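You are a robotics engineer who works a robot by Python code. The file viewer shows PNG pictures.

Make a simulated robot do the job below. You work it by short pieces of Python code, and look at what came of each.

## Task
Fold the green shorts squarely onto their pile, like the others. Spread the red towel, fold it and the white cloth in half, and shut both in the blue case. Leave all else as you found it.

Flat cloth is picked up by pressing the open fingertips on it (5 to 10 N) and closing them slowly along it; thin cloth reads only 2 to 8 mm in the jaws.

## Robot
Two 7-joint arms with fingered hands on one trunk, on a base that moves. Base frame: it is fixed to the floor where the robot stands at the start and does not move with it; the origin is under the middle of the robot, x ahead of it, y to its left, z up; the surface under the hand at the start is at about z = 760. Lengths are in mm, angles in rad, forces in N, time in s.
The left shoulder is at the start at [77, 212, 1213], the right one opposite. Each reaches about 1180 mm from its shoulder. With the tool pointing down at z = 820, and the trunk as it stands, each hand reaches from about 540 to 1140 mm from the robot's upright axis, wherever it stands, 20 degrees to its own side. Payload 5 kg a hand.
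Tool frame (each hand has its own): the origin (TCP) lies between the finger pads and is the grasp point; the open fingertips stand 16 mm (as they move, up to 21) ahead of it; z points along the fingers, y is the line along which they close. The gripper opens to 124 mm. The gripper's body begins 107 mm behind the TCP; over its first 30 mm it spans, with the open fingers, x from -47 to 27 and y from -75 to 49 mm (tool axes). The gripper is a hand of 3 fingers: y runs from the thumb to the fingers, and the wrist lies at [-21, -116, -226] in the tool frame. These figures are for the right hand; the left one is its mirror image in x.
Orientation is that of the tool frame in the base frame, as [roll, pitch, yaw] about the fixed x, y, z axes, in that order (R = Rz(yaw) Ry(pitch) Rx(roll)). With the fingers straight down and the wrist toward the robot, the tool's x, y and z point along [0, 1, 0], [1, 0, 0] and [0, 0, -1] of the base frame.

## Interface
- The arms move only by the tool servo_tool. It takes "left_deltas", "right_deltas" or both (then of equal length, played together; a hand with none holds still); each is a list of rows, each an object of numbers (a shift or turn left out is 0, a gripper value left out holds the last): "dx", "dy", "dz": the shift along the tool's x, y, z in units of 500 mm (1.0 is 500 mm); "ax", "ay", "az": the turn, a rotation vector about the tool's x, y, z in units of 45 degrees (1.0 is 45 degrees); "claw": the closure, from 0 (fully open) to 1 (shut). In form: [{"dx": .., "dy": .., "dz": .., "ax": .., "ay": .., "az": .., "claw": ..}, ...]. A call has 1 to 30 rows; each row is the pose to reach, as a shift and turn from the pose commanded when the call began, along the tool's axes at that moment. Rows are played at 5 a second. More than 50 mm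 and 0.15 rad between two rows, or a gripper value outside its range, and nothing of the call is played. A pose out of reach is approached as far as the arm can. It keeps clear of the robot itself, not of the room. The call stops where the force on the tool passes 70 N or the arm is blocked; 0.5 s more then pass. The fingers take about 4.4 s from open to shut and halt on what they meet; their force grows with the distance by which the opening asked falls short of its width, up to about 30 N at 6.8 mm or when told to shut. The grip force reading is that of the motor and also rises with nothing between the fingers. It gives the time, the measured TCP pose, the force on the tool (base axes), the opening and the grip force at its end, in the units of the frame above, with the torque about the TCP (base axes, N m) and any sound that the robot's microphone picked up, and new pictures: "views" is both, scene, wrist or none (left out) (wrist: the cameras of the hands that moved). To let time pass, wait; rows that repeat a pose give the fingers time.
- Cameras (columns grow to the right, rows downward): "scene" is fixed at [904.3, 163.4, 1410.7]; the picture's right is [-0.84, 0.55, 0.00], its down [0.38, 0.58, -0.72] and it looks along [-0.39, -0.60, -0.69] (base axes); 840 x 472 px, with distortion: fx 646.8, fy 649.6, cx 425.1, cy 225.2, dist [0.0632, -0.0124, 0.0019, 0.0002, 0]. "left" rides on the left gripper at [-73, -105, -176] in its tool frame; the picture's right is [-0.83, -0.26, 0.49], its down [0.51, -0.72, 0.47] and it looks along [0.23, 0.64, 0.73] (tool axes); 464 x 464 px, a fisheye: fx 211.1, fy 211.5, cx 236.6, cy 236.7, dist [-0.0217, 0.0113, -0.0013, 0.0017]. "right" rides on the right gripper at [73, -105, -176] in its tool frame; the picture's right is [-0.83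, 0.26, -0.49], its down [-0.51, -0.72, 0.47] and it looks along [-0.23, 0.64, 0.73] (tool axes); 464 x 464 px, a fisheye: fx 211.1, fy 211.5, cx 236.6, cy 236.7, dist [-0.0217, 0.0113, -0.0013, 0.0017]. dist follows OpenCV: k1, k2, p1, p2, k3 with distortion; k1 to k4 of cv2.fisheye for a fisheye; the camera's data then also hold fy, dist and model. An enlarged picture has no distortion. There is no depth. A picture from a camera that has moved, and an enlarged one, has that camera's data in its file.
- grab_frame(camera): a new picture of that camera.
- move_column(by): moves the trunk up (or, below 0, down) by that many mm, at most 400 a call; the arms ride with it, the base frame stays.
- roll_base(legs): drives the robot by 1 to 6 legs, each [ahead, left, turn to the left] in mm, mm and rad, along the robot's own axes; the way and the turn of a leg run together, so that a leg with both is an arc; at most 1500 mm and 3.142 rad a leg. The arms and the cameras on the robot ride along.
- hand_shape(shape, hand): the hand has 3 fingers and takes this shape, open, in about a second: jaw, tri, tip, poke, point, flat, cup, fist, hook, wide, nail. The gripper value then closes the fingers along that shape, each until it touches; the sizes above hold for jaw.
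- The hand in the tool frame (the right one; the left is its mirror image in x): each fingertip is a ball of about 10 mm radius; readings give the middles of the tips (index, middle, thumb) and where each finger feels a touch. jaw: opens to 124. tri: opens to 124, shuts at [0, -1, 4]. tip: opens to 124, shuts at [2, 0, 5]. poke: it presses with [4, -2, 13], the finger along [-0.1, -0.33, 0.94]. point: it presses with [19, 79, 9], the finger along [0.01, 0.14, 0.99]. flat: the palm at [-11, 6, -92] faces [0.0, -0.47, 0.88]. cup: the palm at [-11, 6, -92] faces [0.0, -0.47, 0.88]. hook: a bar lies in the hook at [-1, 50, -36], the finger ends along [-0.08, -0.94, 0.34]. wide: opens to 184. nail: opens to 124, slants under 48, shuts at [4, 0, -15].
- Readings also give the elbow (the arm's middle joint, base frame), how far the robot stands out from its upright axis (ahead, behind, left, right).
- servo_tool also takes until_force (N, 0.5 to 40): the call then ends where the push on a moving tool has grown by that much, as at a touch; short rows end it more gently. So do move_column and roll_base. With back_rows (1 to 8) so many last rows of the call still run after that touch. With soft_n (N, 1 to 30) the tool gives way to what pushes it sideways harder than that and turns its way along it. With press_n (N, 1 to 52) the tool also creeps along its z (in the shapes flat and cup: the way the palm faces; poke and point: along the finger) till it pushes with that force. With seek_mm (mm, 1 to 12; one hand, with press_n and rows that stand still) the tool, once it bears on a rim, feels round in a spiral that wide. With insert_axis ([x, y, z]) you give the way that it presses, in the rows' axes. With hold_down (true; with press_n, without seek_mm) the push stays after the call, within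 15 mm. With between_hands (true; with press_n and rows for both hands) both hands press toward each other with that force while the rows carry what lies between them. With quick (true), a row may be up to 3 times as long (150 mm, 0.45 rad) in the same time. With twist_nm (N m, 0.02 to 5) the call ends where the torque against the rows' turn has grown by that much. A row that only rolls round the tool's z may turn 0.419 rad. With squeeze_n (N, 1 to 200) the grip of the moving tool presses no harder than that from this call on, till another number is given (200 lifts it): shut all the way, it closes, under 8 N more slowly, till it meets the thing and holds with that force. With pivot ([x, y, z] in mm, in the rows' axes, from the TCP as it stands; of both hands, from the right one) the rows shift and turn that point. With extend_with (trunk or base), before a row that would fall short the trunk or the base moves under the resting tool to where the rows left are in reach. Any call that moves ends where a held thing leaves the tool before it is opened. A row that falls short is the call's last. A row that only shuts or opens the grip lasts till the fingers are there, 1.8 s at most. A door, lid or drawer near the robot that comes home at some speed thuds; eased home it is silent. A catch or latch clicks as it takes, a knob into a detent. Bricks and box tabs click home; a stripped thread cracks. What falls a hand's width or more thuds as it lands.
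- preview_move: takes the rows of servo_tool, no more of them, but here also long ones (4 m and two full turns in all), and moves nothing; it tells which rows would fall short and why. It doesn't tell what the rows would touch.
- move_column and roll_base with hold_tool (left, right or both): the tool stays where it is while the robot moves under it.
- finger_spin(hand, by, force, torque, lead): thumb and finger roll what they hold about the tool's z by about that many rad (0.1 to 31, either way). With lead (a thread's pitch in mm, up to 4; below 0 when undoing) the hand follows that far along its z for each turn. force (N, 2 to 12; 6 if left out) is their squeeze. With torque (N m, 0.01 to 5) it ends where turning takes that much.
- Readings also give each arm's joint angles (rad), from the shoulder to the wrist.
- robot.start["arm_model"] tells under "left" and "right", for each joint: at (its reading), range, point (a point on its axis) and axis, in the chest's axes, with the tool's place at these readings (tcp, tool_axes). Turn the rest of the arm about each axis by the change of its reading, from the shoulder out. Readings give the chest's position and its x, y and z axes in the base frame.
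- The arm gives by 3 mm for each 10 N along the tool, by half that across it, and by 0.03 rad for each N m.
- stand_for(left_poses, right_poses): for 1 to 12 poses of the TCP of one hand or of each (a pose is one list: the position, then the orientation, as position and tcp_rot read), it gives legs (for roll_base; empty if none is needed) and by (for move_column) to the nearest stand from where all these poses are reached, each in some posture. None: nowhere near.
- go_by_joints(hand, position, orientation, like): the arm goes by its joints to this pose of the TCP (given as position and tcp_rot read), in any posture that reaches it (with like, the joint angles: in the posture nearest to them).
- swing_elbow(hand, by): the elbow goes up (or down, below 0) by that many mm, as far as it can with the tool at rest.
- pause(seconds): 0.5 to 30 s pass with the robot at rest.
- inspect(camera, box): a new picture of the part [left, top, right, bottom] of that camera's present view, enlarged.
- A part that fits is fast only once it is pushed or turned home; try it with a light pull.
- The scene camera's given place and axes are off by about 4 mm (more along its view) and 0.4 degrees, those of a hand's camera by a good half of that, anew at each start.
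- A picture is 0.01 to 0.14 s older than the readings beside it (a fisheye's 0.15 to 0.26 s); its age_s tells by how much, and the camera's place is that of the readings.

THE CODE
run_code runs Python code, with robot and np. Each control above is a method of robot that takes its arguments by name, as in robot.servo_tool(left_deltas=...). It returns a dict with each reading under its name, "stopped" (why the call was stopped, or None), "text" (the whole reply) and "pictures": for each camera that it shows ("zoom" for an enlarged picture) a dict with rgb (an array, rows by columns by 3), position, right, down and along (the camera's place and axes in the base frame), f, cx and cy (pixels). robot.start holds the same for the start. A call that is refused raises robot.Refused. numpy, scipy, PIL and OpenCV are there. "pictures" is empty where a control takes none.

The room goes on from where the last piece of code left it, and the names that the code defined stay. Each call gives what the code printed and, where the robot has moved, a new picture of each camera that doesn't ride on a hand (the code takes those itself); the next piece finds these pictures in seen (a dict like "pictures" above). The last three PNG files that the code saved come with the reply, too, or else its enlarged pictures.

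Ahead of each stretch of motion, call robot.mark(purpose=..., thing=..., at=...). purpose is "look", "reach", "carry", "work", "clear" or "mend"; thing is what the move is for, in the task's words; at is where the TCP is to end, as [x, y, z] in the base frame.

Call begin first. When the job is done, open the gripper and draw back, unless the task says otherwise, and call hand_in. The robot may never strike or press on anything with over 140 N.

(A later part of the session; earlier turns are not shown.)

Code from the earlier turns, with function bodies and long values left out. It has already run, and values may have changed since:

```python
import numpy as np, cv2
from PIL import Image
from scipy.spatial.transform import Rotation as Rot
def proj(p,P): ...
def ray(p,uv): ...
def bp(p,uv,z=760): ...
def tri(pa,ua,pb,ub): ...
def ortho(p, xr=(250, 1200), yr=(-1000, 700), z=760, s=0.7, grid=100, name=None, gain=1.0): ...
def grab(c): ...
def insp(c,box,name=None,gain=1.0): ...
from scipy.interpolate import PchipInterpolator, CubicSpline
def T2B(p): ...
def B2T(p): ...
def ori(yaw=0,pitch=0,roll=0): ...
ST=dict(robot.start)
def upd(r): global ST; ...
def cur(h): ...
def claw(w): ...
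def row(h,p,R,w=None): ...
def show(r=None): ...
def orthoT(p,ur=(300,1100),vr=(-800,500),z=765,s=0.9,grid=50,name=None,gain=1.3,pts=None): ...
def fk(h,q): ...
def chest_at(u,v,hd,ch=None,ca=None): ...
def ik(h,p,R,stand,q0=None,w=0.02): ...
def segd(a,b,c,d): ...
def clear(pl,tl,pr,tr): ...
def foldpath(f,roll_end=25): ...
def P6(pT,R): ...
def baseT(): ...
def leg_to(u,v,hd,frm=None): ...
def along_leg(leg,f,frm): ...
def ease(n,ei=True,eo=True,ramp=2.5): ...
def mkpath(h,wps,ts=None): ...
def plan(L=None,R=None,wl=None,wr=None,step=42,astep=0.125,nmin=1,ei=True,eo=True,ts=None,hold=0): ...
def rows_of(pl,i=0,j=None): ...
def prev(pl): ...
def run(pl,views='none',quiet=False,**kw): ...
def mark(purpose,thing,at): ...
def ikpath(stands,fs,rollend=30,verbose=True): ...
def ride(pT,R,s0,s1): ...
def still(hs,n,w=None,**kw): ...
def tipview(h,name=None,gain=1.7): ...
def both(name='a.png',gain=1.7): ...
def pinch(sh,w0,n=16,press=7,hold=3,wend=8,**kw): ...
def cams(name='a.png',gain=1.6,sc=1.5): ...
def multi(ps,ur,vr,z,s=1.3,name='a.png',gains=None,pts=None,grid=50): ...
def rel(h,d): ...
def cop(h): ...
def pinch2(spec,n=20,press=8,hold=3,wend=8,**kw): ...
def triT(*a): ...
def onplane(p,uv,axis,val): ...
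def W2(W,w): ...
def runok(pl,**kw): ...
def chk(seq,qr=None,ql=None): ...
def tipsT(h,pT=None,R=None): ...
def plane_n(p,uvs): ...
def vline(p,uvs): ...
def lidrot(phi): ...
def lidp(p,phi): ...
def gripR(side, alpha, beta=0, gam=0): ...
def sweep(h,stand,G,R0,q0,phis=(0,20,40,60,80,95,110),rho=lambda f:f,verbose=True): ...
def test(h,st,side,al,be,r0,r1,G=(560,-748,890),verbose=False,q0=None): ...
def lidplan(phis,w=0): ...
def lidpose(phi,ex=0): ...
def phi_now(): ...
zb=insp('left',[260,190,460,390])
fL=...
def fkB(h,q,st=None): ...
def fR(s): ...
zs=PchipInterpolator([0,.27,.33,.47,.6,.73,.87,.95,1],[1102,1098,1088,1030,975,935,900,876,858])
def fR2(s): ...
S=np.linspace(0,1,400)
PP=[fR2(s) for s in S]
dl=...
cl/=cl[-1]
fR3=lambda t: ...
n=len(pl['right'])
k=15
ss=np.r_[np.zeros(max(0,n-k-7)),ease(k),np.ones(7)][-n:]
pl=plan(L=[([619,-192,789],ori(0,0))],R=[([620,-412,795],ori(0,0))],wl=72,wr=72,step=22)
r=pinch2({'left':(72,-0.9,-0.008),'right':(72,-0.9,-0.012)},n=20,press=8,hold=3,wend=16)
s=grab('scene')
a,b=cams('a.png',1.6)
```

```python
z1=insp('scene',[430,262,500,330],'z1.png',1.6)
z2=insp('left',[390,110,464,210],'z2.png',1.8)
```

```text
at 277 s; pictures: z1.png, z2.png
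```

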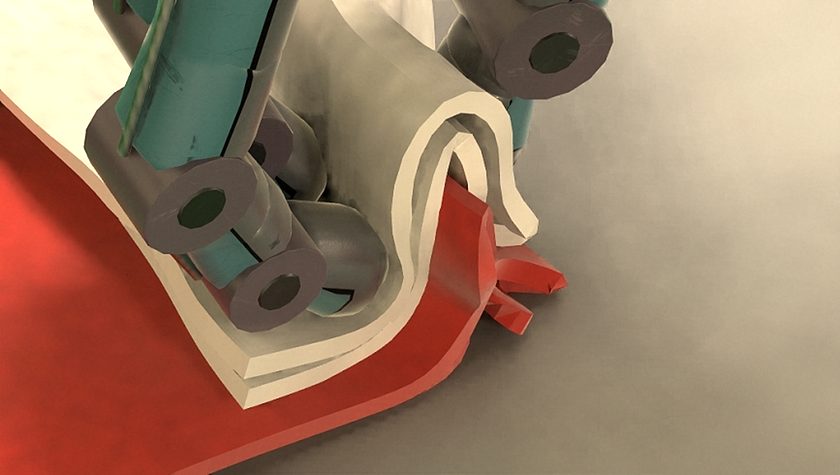

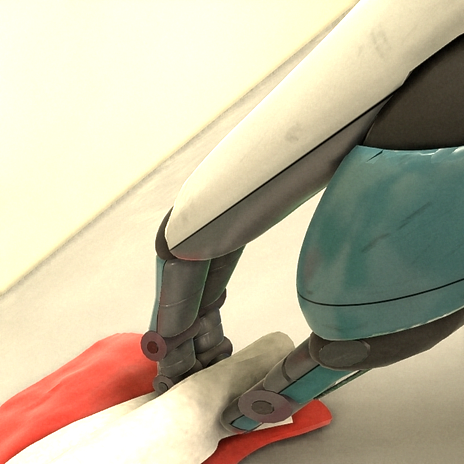

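```python
mark('carry','red towel and white cloth',[605,-412,860])
pl=plan(L=[([604,-192,855],ori(0,0))],R=[([605,-412,862],ori(0,0))],wl=0,wr=0,step=16)
r=runok(pl)
s=grab('scene');a,b=cams('a.png',1.6)
z1=insp('scene',[270,100,530,350],'z1.png',1.4)
z2=insp('scene',[410,230,510,330],'z2.png',1.6)
```

```text
left T [ 604.  -191.8  851. ] z [-0. -0. -1.] y [ 1. -0. -0.] F [0.4, -0.3, -0.5] w 17.8 g 29.9 q [ 0.27  1.11  0.17  2.21  0.64 -1.38  0.95] el [ 207.7  164.5 1005. ]
right T [ 605.1 -411.6  857. ] z [-0.01  0.   -1.  ] y [ 1.    0.   -0.01] F [0.1, 0.3, -0.1] w 15.3 g 30.1 q [ 1.47  0.02 -1.2   1.66  0.45 -1.52  0.89] el [ 227.1 -766.1  953.1]
t 279.0 base T [-123.3 -388.5] -25.2 chest [ -69.8 -415.1 1224.7]
  > left joints allow a turn about the tool's z of: [4.014, -1.745]
  > right joints allow a turn about the tool's z of: [0.873, -2.967]
at 279 s; pictures: scene, a.png, z1.png, z2.png
```

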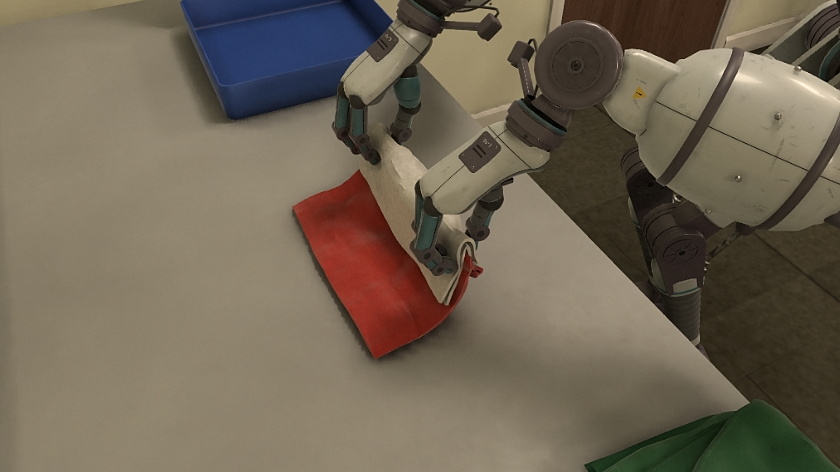

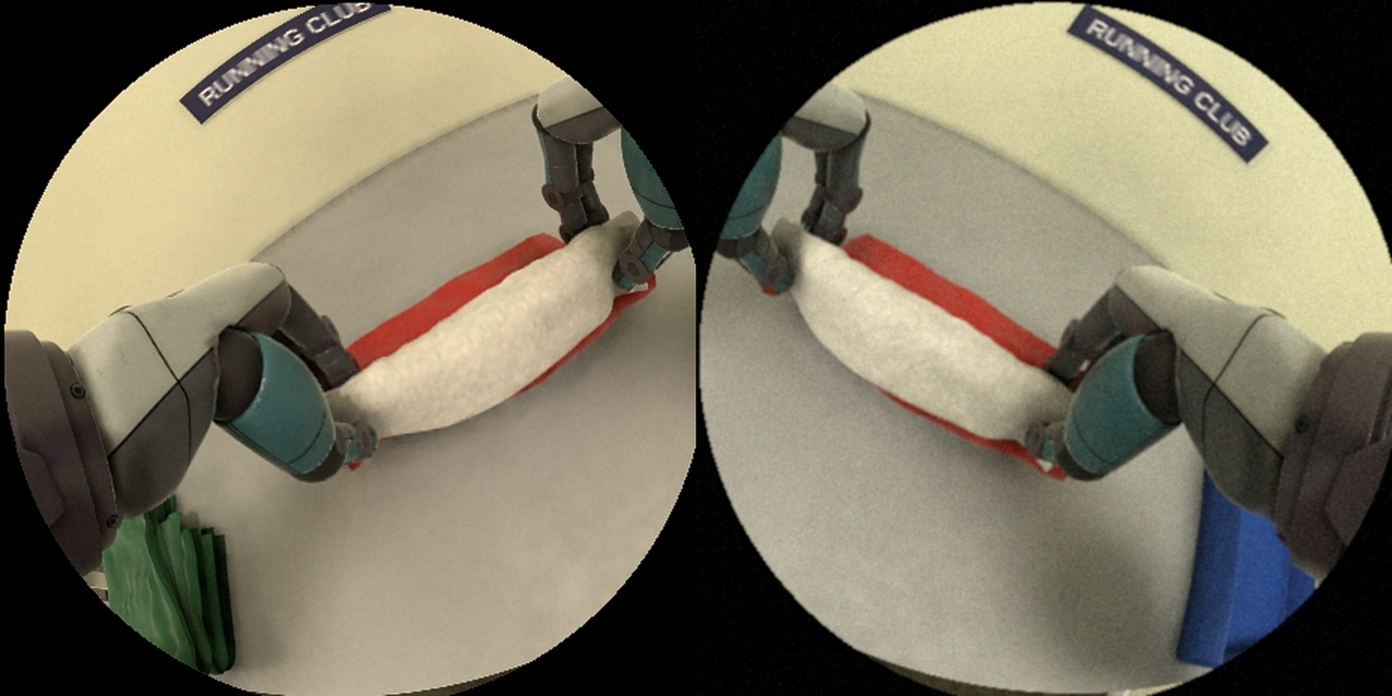

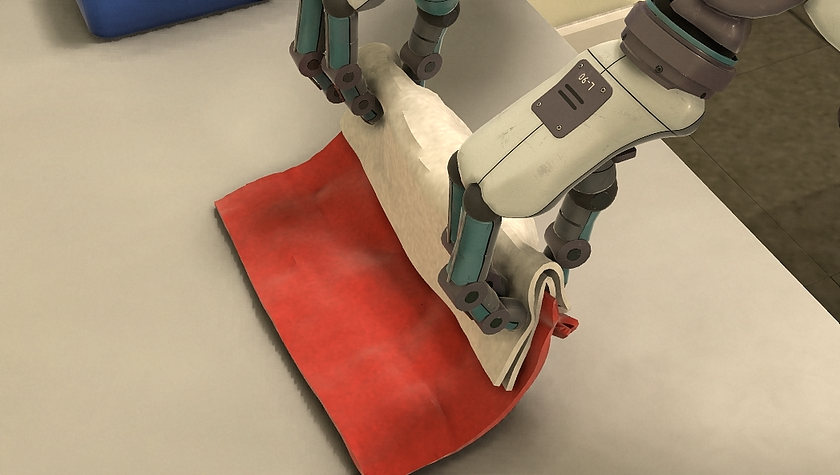

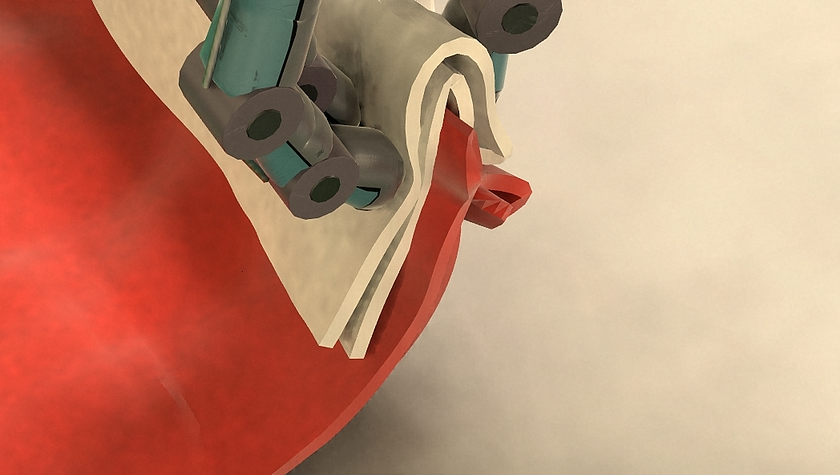

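```python
multi([s,b],(360,820),(-1120,-650),831,s=1.6,name='o.png',gains=[1.5,1.9])
orthoT(zb,ur=(360,820),vr=(-1120,-650),z=831,s=1.6,name='z1.png',gain=1.8)
```

```text
at 279 s; pictures: o.png, z1.png
```

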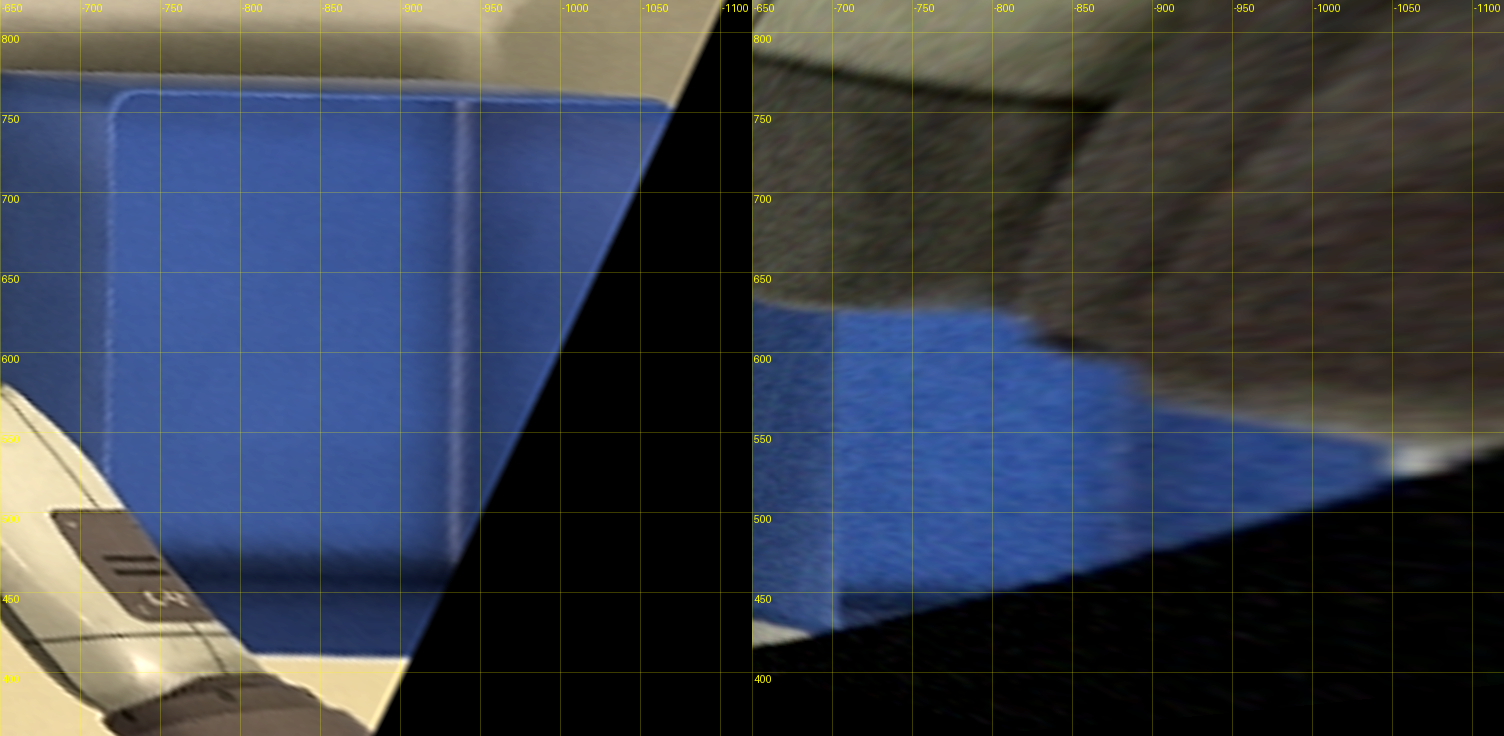

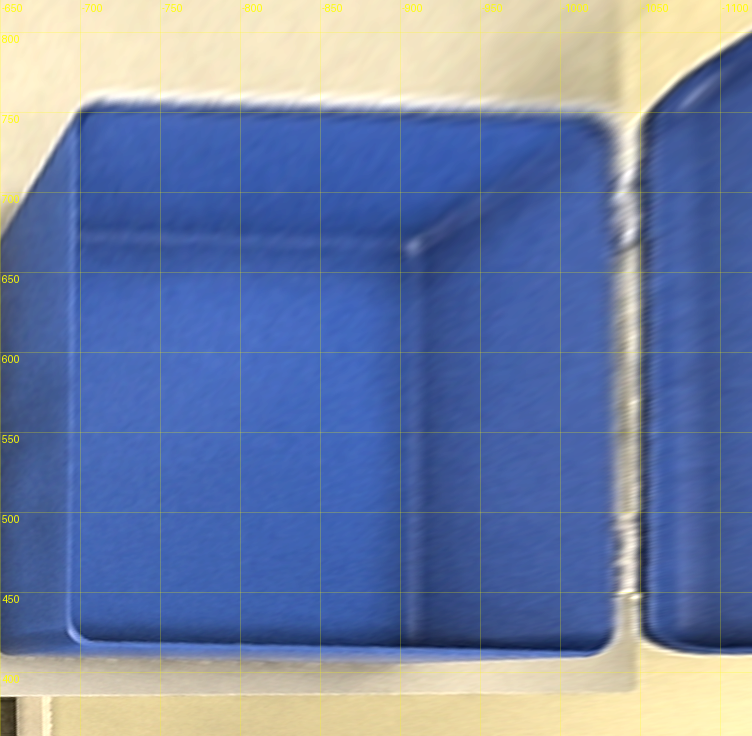

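```python
def two(W,half=110,dzl=-3,dzr=3,sk=0):
    L=[([u+sk,v+half,z+dzl],ori(yw,p)) for u,v,z,p,yw in W];R=[([u-sk,v-half,z+dzr],ori(yw,p)) for u,v,z,p,yw in W];return L,R
W=[(632,-308,925,6,0),(680,-360,1005,16,-1),(715,-490,1050,24,-3),(730,-740,1052,24,-4),(732,-876,1040,24,-4)]
L,R=two(W)
ts=[.16,.33,.52,.82,1]
pl=plan(L=L,R=R,wl=0,wr=0,step=34,ts=ts);print(len(pl['left']))
mark('carry','red towel and white cloth',R[-1][0])
r=runok(pl)
s=grab('scene');a,b=cams('a.png',1.6)
z1=insp('scene',[130,0,450,180],'z1.png',1.5)
```

```text
28
left T [ 732.7 -766.  1034.7] z [ 0.4  -0.03 -0.91] y [ 0.91 -0.06  0.4 ] F [0.0, -0.4, -0.5] w 14.5 g 29.7 q [ 1.54  0.2  -0.82  1.55 -0.09 -1.64  1.  ] el [ 444.5 -348.9  991.1]
right T [ 731.6 -985.7 1044.9] z [ 0.41 -0.03 -0.91] y [ 0.91 -0.06  0.41] F [0.4, 1.5, -0.8] w 14.7 g 30.4 q [ 1.67  0.57 -0.86  1.3   0.91 -0.86  0.18] el [ 110.3 -994.  1071.1]
t 285.1 base T [-123.3 -388.5] -25.2 chest [ -69.7 -415.2 1224.6]
  > left joints allow a turn about the tool's z of: [4.014, -1.396]
  > right joints allow a turn about the tool's z of: [1.222, -1.396]
at 286 s; pictures: scene, a.png, z1.png
```

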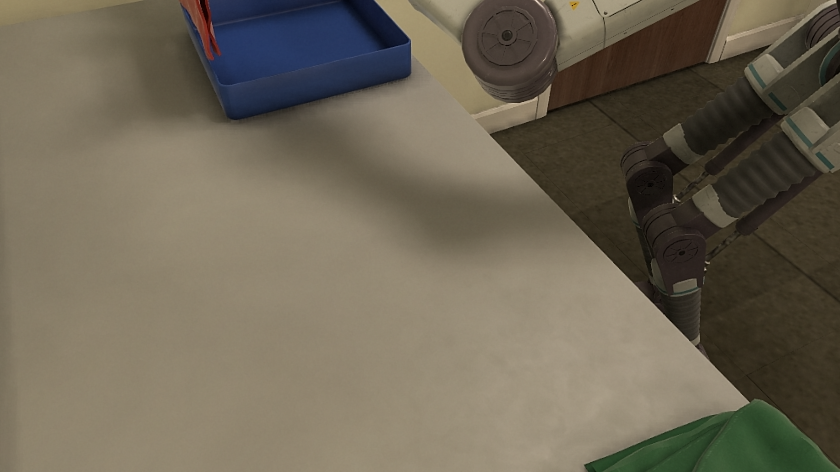

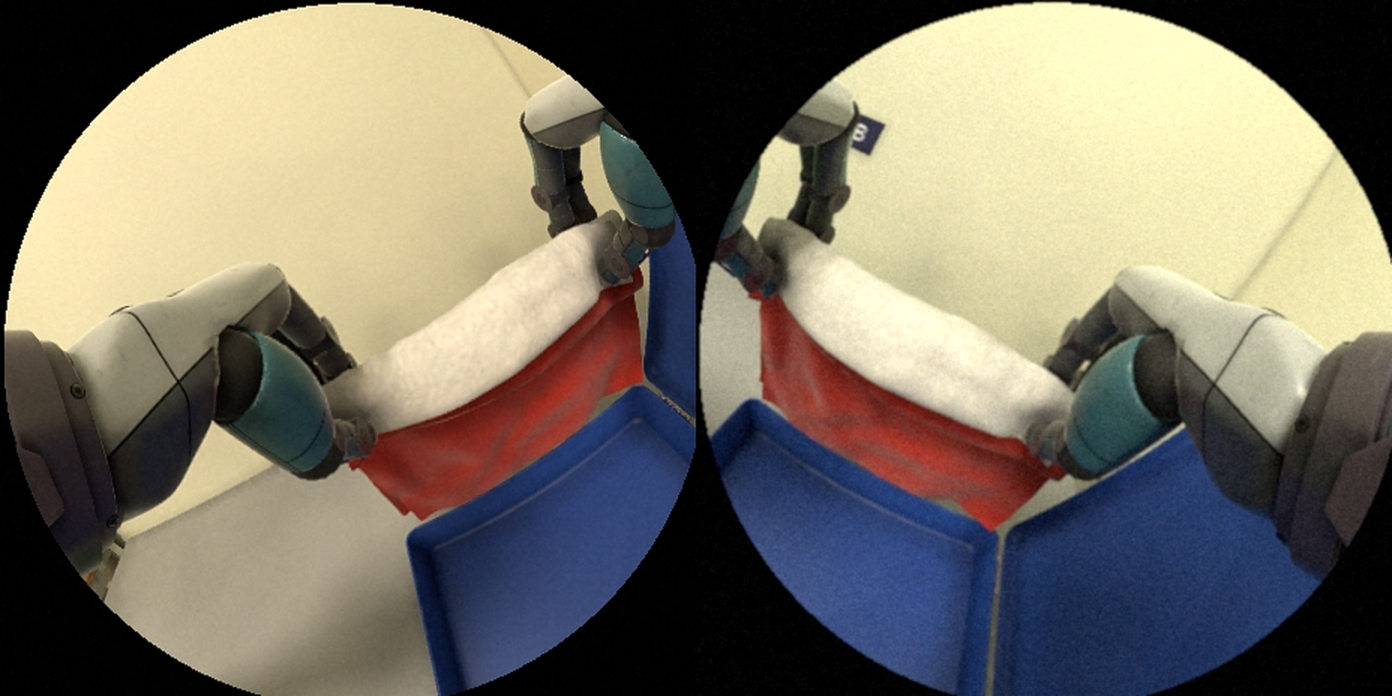

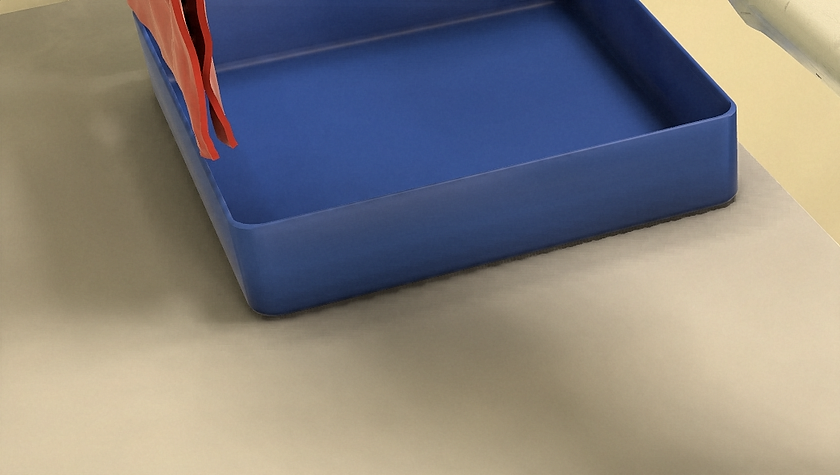

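```python
print(triT(z1,[[212,158]],a,np.array([[417,518]])/1.5),triT(z1,[[233,148]],a,np.array([[402,513]])/1.5))
print(triT(z1,[[212,158]],b,np.array([[66,398]])/1.5),triT(z1,[[233,148]],b,np.array([[64,381]])/1.5))
print(triT(a,np.array([[643,382]])/1.5,b,np.array([[297,529]])/1.5))
multi([a,b],(500,820),(-1120,-650),828,s=1.6,name='o.png',gains=[1.7,1.9])
za=insp('left',[225,150,455,380],'z2.png',1.8)
```

```text
(array([ 757.8, -738.7,  867.7]), 14.1) (array([ 753. , -727.3,  882.5]), 3.0)
(array([ 757.4, -739.3,  868. ]), 14.1) (array([ 753.9, -729.6,  881.8]), 5.6)
(array([  733.5, -1027.3,   866.2]), 8.4)
at 286 s; pictures: o.png, z2.png
```

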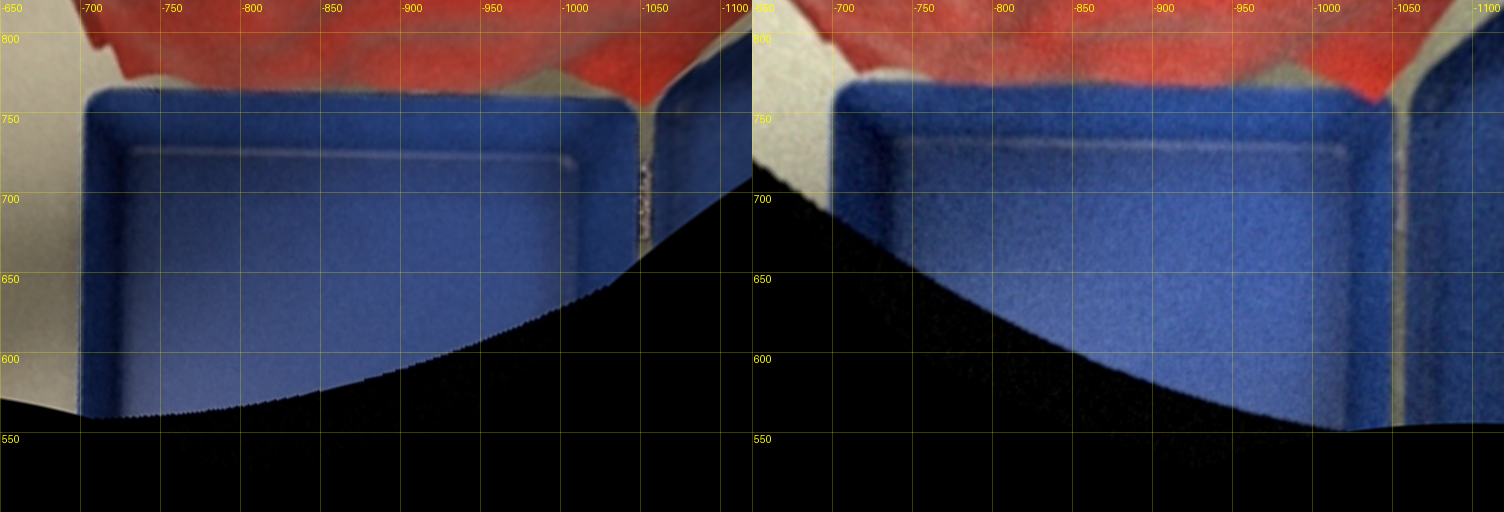

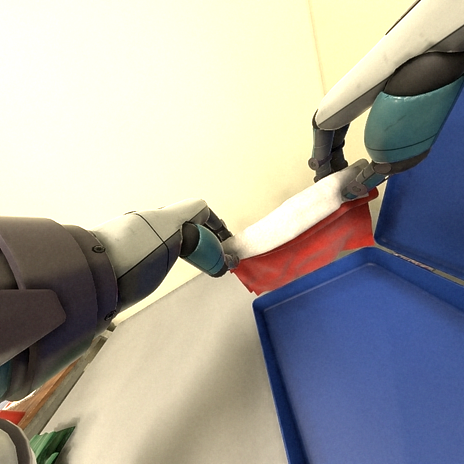

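```python
z1=insp('scene',[160,0,260,100],'z1.png',1.8)
z2=insp('left',[250,230,440,360],'z2.png',1.9)
```

```text
at 286 s; pictures: z1.png, z2.png
```

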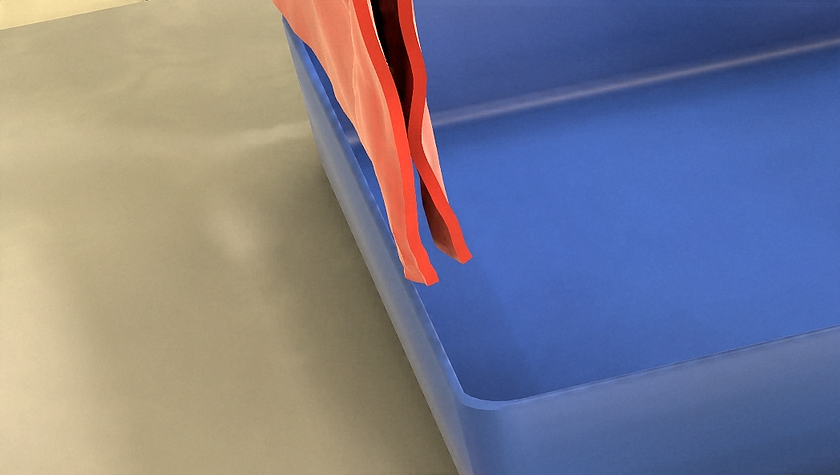

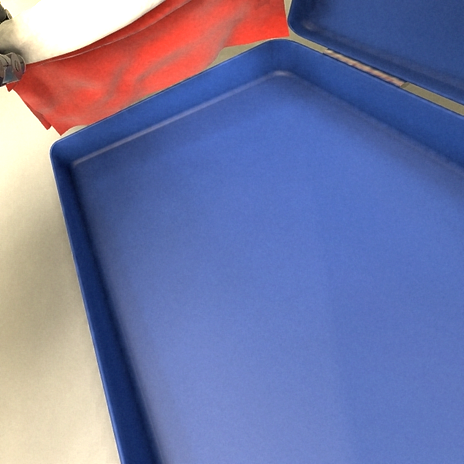

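```python
W=[(718,-876,1012,23,-4),(717,-876,975,22,-4),(714,-876,946,21,-4),(699,-876,930,20,-4),(672,-876,915,18,-4),(645,-876,897,16,-4)]
L,R=two(W)
pl=plan(L=L,R=R,wl=0,wr=0,step=17);print(len(pl['left']))
mark('carry','red towel and white cloth',[540,-986,790])
r=runok(pl)
s=grab('scene');a,b=cams('a.png',1.6)
z1=insp('scene',[170,0,430,146],'z1.png',1.7)
```

```text
14
left T [ 645.1 -765.4  894. ] z [ 0.28 -0.02 -0.96] y [ 0.96 -0.07  0.28] F [0.2, -1.1, -0.4] w 13.9 g 30.6 q [ 1.34  0.2  -0.88  1.65 -0.1  -1.69  1.1 ] el [ 397.6 -327.   914. ]
right T [ 644.  -986.3  900.1] z [ 0.28 -0.02 -0.96] y [ 0.96 -0.07  0.28] F [0.6, 1.8, -0.5] w 14.5 g 29.7 q [ 1.47  0.7  -0.88  1.46  0.88 -0.85  0.25] el [   30.9 -1013.   1014.1]
t 289.1 base T [-123.3 -388.6] -25.2 chest [ -69.8 -415.3 1224.3]
  > left joints allow a turn about the tool's z of: [4.189, -1.222]
  > right joints allow a turn about the tool's z of: [1.222, -2.094]
at 290 s; pictures: scene, a.png, z1.png
```

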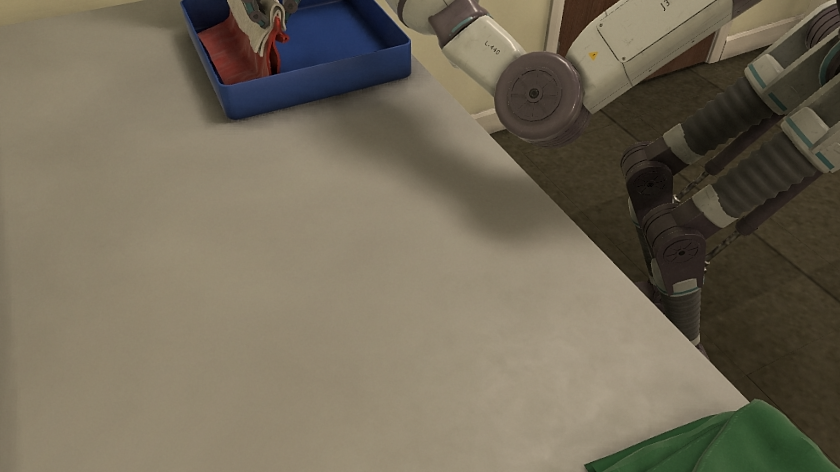

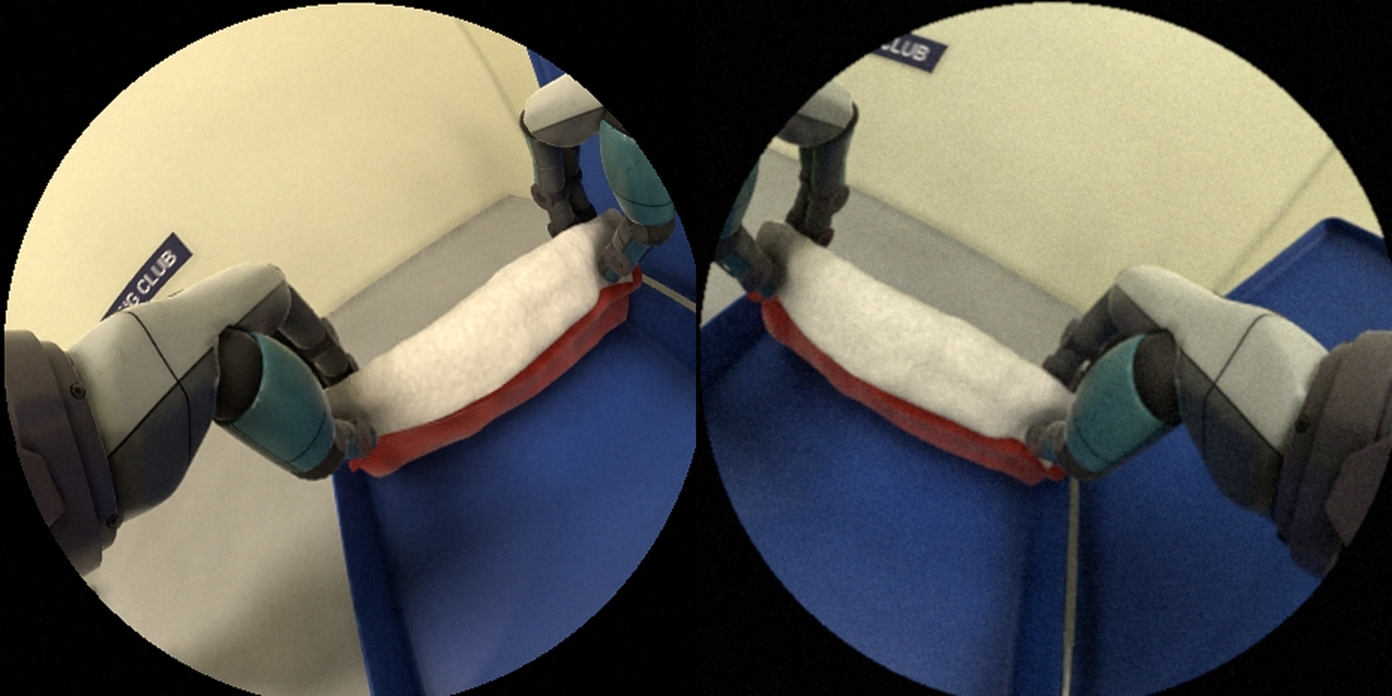

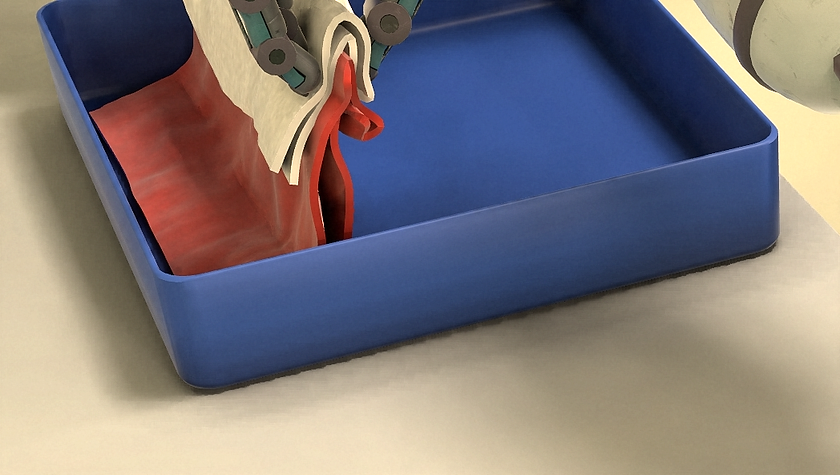

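```python
print(onplane(z1,[[92,112],[130,185],[172,272]],2,772))
W=[(612,-876,868,13,-4),(582,-876,842,9,-4),(560,-876,822,4,-3),(548,-876,809,1,-2),(546,-876,800,0,-2)]
L,R=two(W)
pl=plan(L=L,R=R,wl=0,wr=0,step=17);print(len(pl['left']))
r=runok(pl)
s=grab('scene');a,b=cams('a.png',1.6)
z1=insp('scene',[170,0,430,146],'z1.png',1.7)
```

```text
[[  741.5 -1039.    772. ]
 [  741.6  -937.4   772. ]
 [  743.3  -829.5   772. ]]
11
left T [ 545.7 -766.5  798.4] z [-0. -0. -1.] y [ 1.   -0.03 -0.  ] F [0.6, 0.1, 0.5] w 11.8 g 29.6 q [ 1.2   0.13 -0.84  1.66 -0.01 -1.81  1.16] el [ 344.5 -338.3  862.9]
right T [ 545.3 -986.4  805.6] z [-0.01 -0.   -1.  ] y [ 1.   -0.04 -0.01] F [0.2, -0.1, 3.0] w 13.9 g 30.5 q [ 1.42  0.78 -0.96  1.51  1.   -1.02  0.19] el [  -10.6 -1027.9  1012. ]
t 292.2 base T [-123.3 -388.5] -25.2 chest [ -70.1 -414.8 1224.6]
  > left joints allow a turn about the tool's z of: [4.363, -0.349]
  > right joints allow a turn about the tool's z of: [1.222, -2.793]
at 292 s; pictures: scene, a.png, z1.png
```

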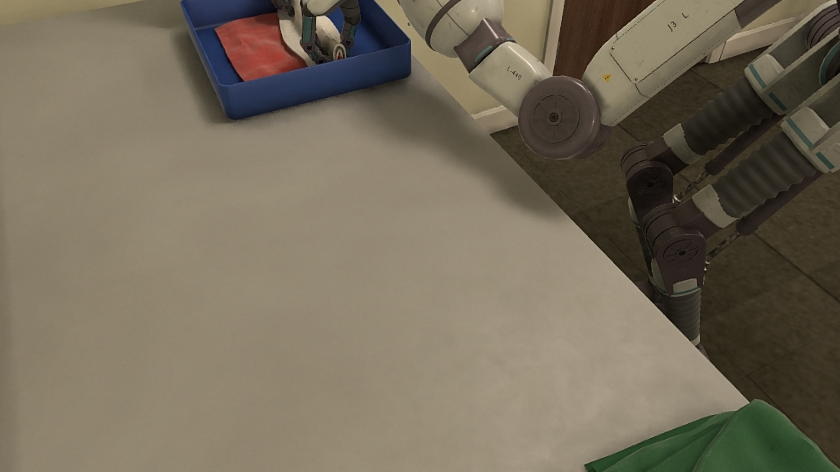

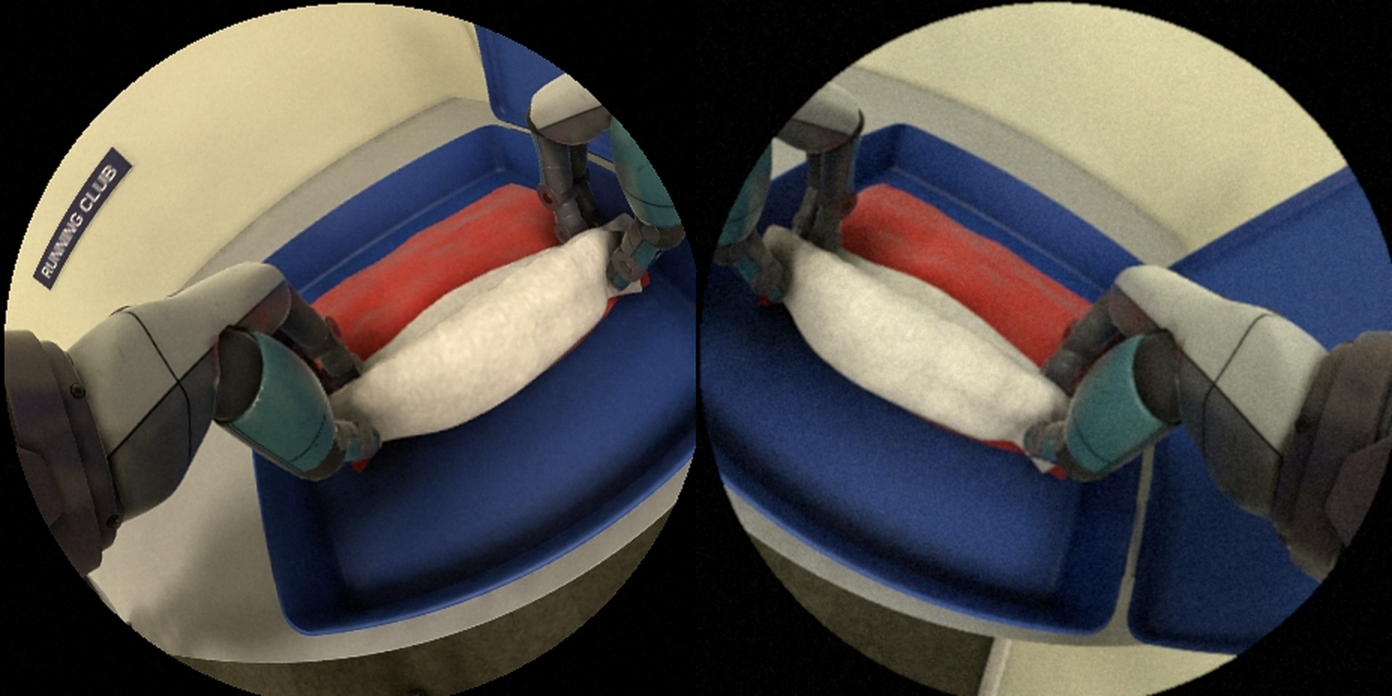

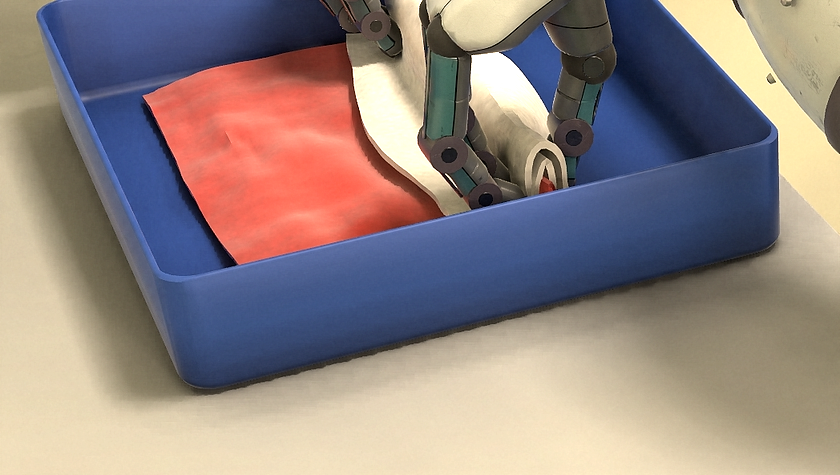

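```python
mark('work','red towel and white cloth',[518,-986,798])
rows=[{'ax':float(-0.012/(np.pi/4))}]*4
r=upd(robot.servo_tool(left_deltas=rows,right_deltas=rows,press_n=5));show(r)
a={}
for h in('left','right'):
    w0=ST[h+'_width'];rr=[]
    for k in range(1,17):
        w=w0+(76-w0)*min(1,k/15);rr.append({'dy':float(-0.9*(w-w0)/2/500),'claw':claw(w)})
    a[h+'_deltas']=rr
r=upd(robot.servo_tool(**a,press_n=5));show(r)
print(cop('left'),cop('right'))
s=grab('scene');a,b=cams('a.png',1.6)
z1=insp('scene',[170,0,430,146],'z1.png',1.7)
```

```text
left T [ 544.8 -766.5  793.8] z [ 0.01 -0.01 -1.  ] y [ 1.   -0.03  0.01] F [0.1, -0.5, 1.4] w 11.8 g 29.8 q [ 1.19  0.13 -0.84  1.67 -0.02 -1.79  1.16] el [ 342.  -335.3  860.1]
right T [ 544.2 -985.9  804.1] z [ 0. -0. -1.] y [ 1.   -0.03  0.  ] F [0.0, -0.1, 4.4] w 13.9 g 30.0 q [ 1.41  0.79 -0.95  1.52  0.99 -1.01  0.19] el [  -13.4 -1028.1  1010.1]
t 293.4 base T [-123.3 -388.5] -25.2 chest [ -70.6 -414.7 1224.6]
  > left_mean force: [0.39, -0.46, 1.11]
  > right_mean force: [0.01, 0.03, 3.74]
  > left joints allow a turn about the tool's z of: [4.363, -0.873]
  > right joints allow a turn about the tool's z of: [1.222, -2.793]
left T [ 516.2 -765.5  787.2] z [ 0.02 -0.   -1.  ] y [ 1.   -0.03  0.02] F [-0.3, 0.3, 3.6] w 78.5 g 0.0 q [ 1.16  0.13 -0.87  1.71 -0.06 -1.83  1.18] el [ 330.  -333.6  848.9]
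right T [ 517.5 -985.   799.4] z [ 0.01 -0.01 -1.  ] y [ 1.   -0.03  0.01] F [0.1, -0.9, 3.8] w 79.2 g 0.1 q [ 1.37  0.84 -0.94  1.59  0.98 -1.    0.22] el [  -41.2 -1035.3  1008.9]
t 297.1 base T [-123.3 -388.6] -25.2 chest [ -70.8 -414.6 1224.6]
  > left joints allow a turn about the tool's z of: [4.363, -0.349]
  > right joints allow a turn about the tool's z of: [1.222, -2.967]
(array([ 5.8, 28.2]), array([ 0.3, -0.3, -3.6])) (array([ 1.8, 23.2]), array([-0.9,  0.3, -3.8]))
at 297 s; pictures: scene, a.png, z1.png
```

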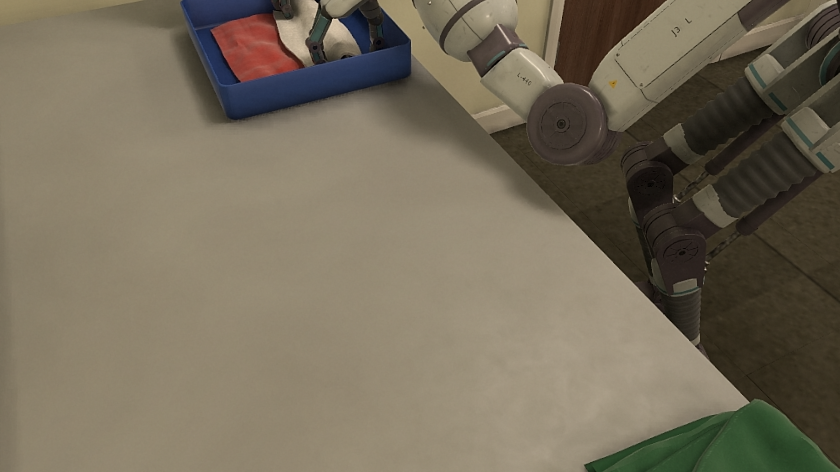

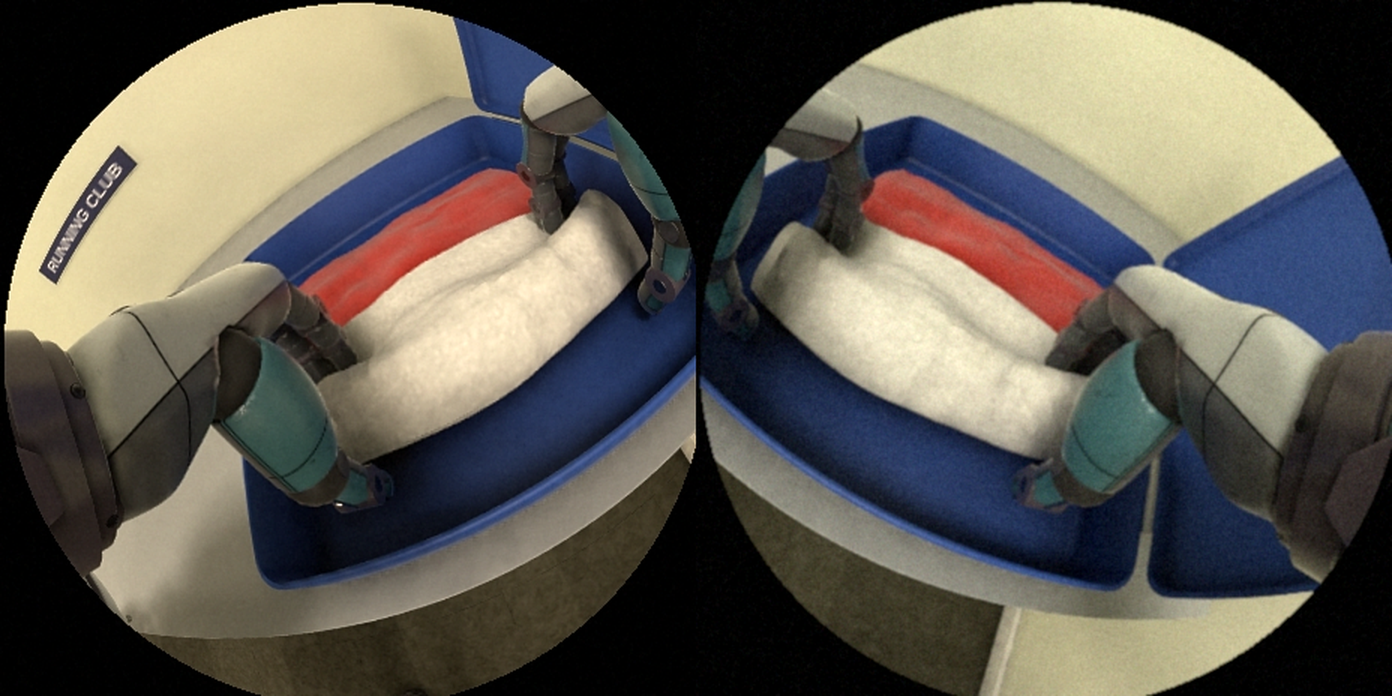

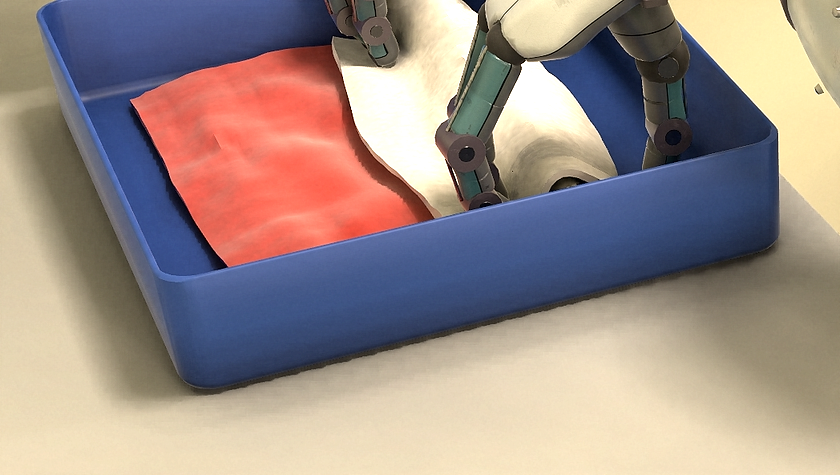

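```python
z1=insp('left',[340,100,464,230],None);z2=insp('right',[0,120,130,250],None)
Image.fromarray(np.clip(np.hstack([z1['rgb']*2.0,z2['rgb']*2.3]),0,255).astype(np.uint8)).resize((1600,800),Image.LANCZOS).save('z1.png')
z3=insp('scene',[300,20,380,75],'z2.png',1.8)
multi([s,a,b],(400,770),(-1070,-690),778,s=1.45,name='o.png',gains=[1.5,1.7,1.9],pts=tipsT('left')+tipsT('right'))
```

```text
at 297 s; pictures: z1.png, z2.png, o.png
```

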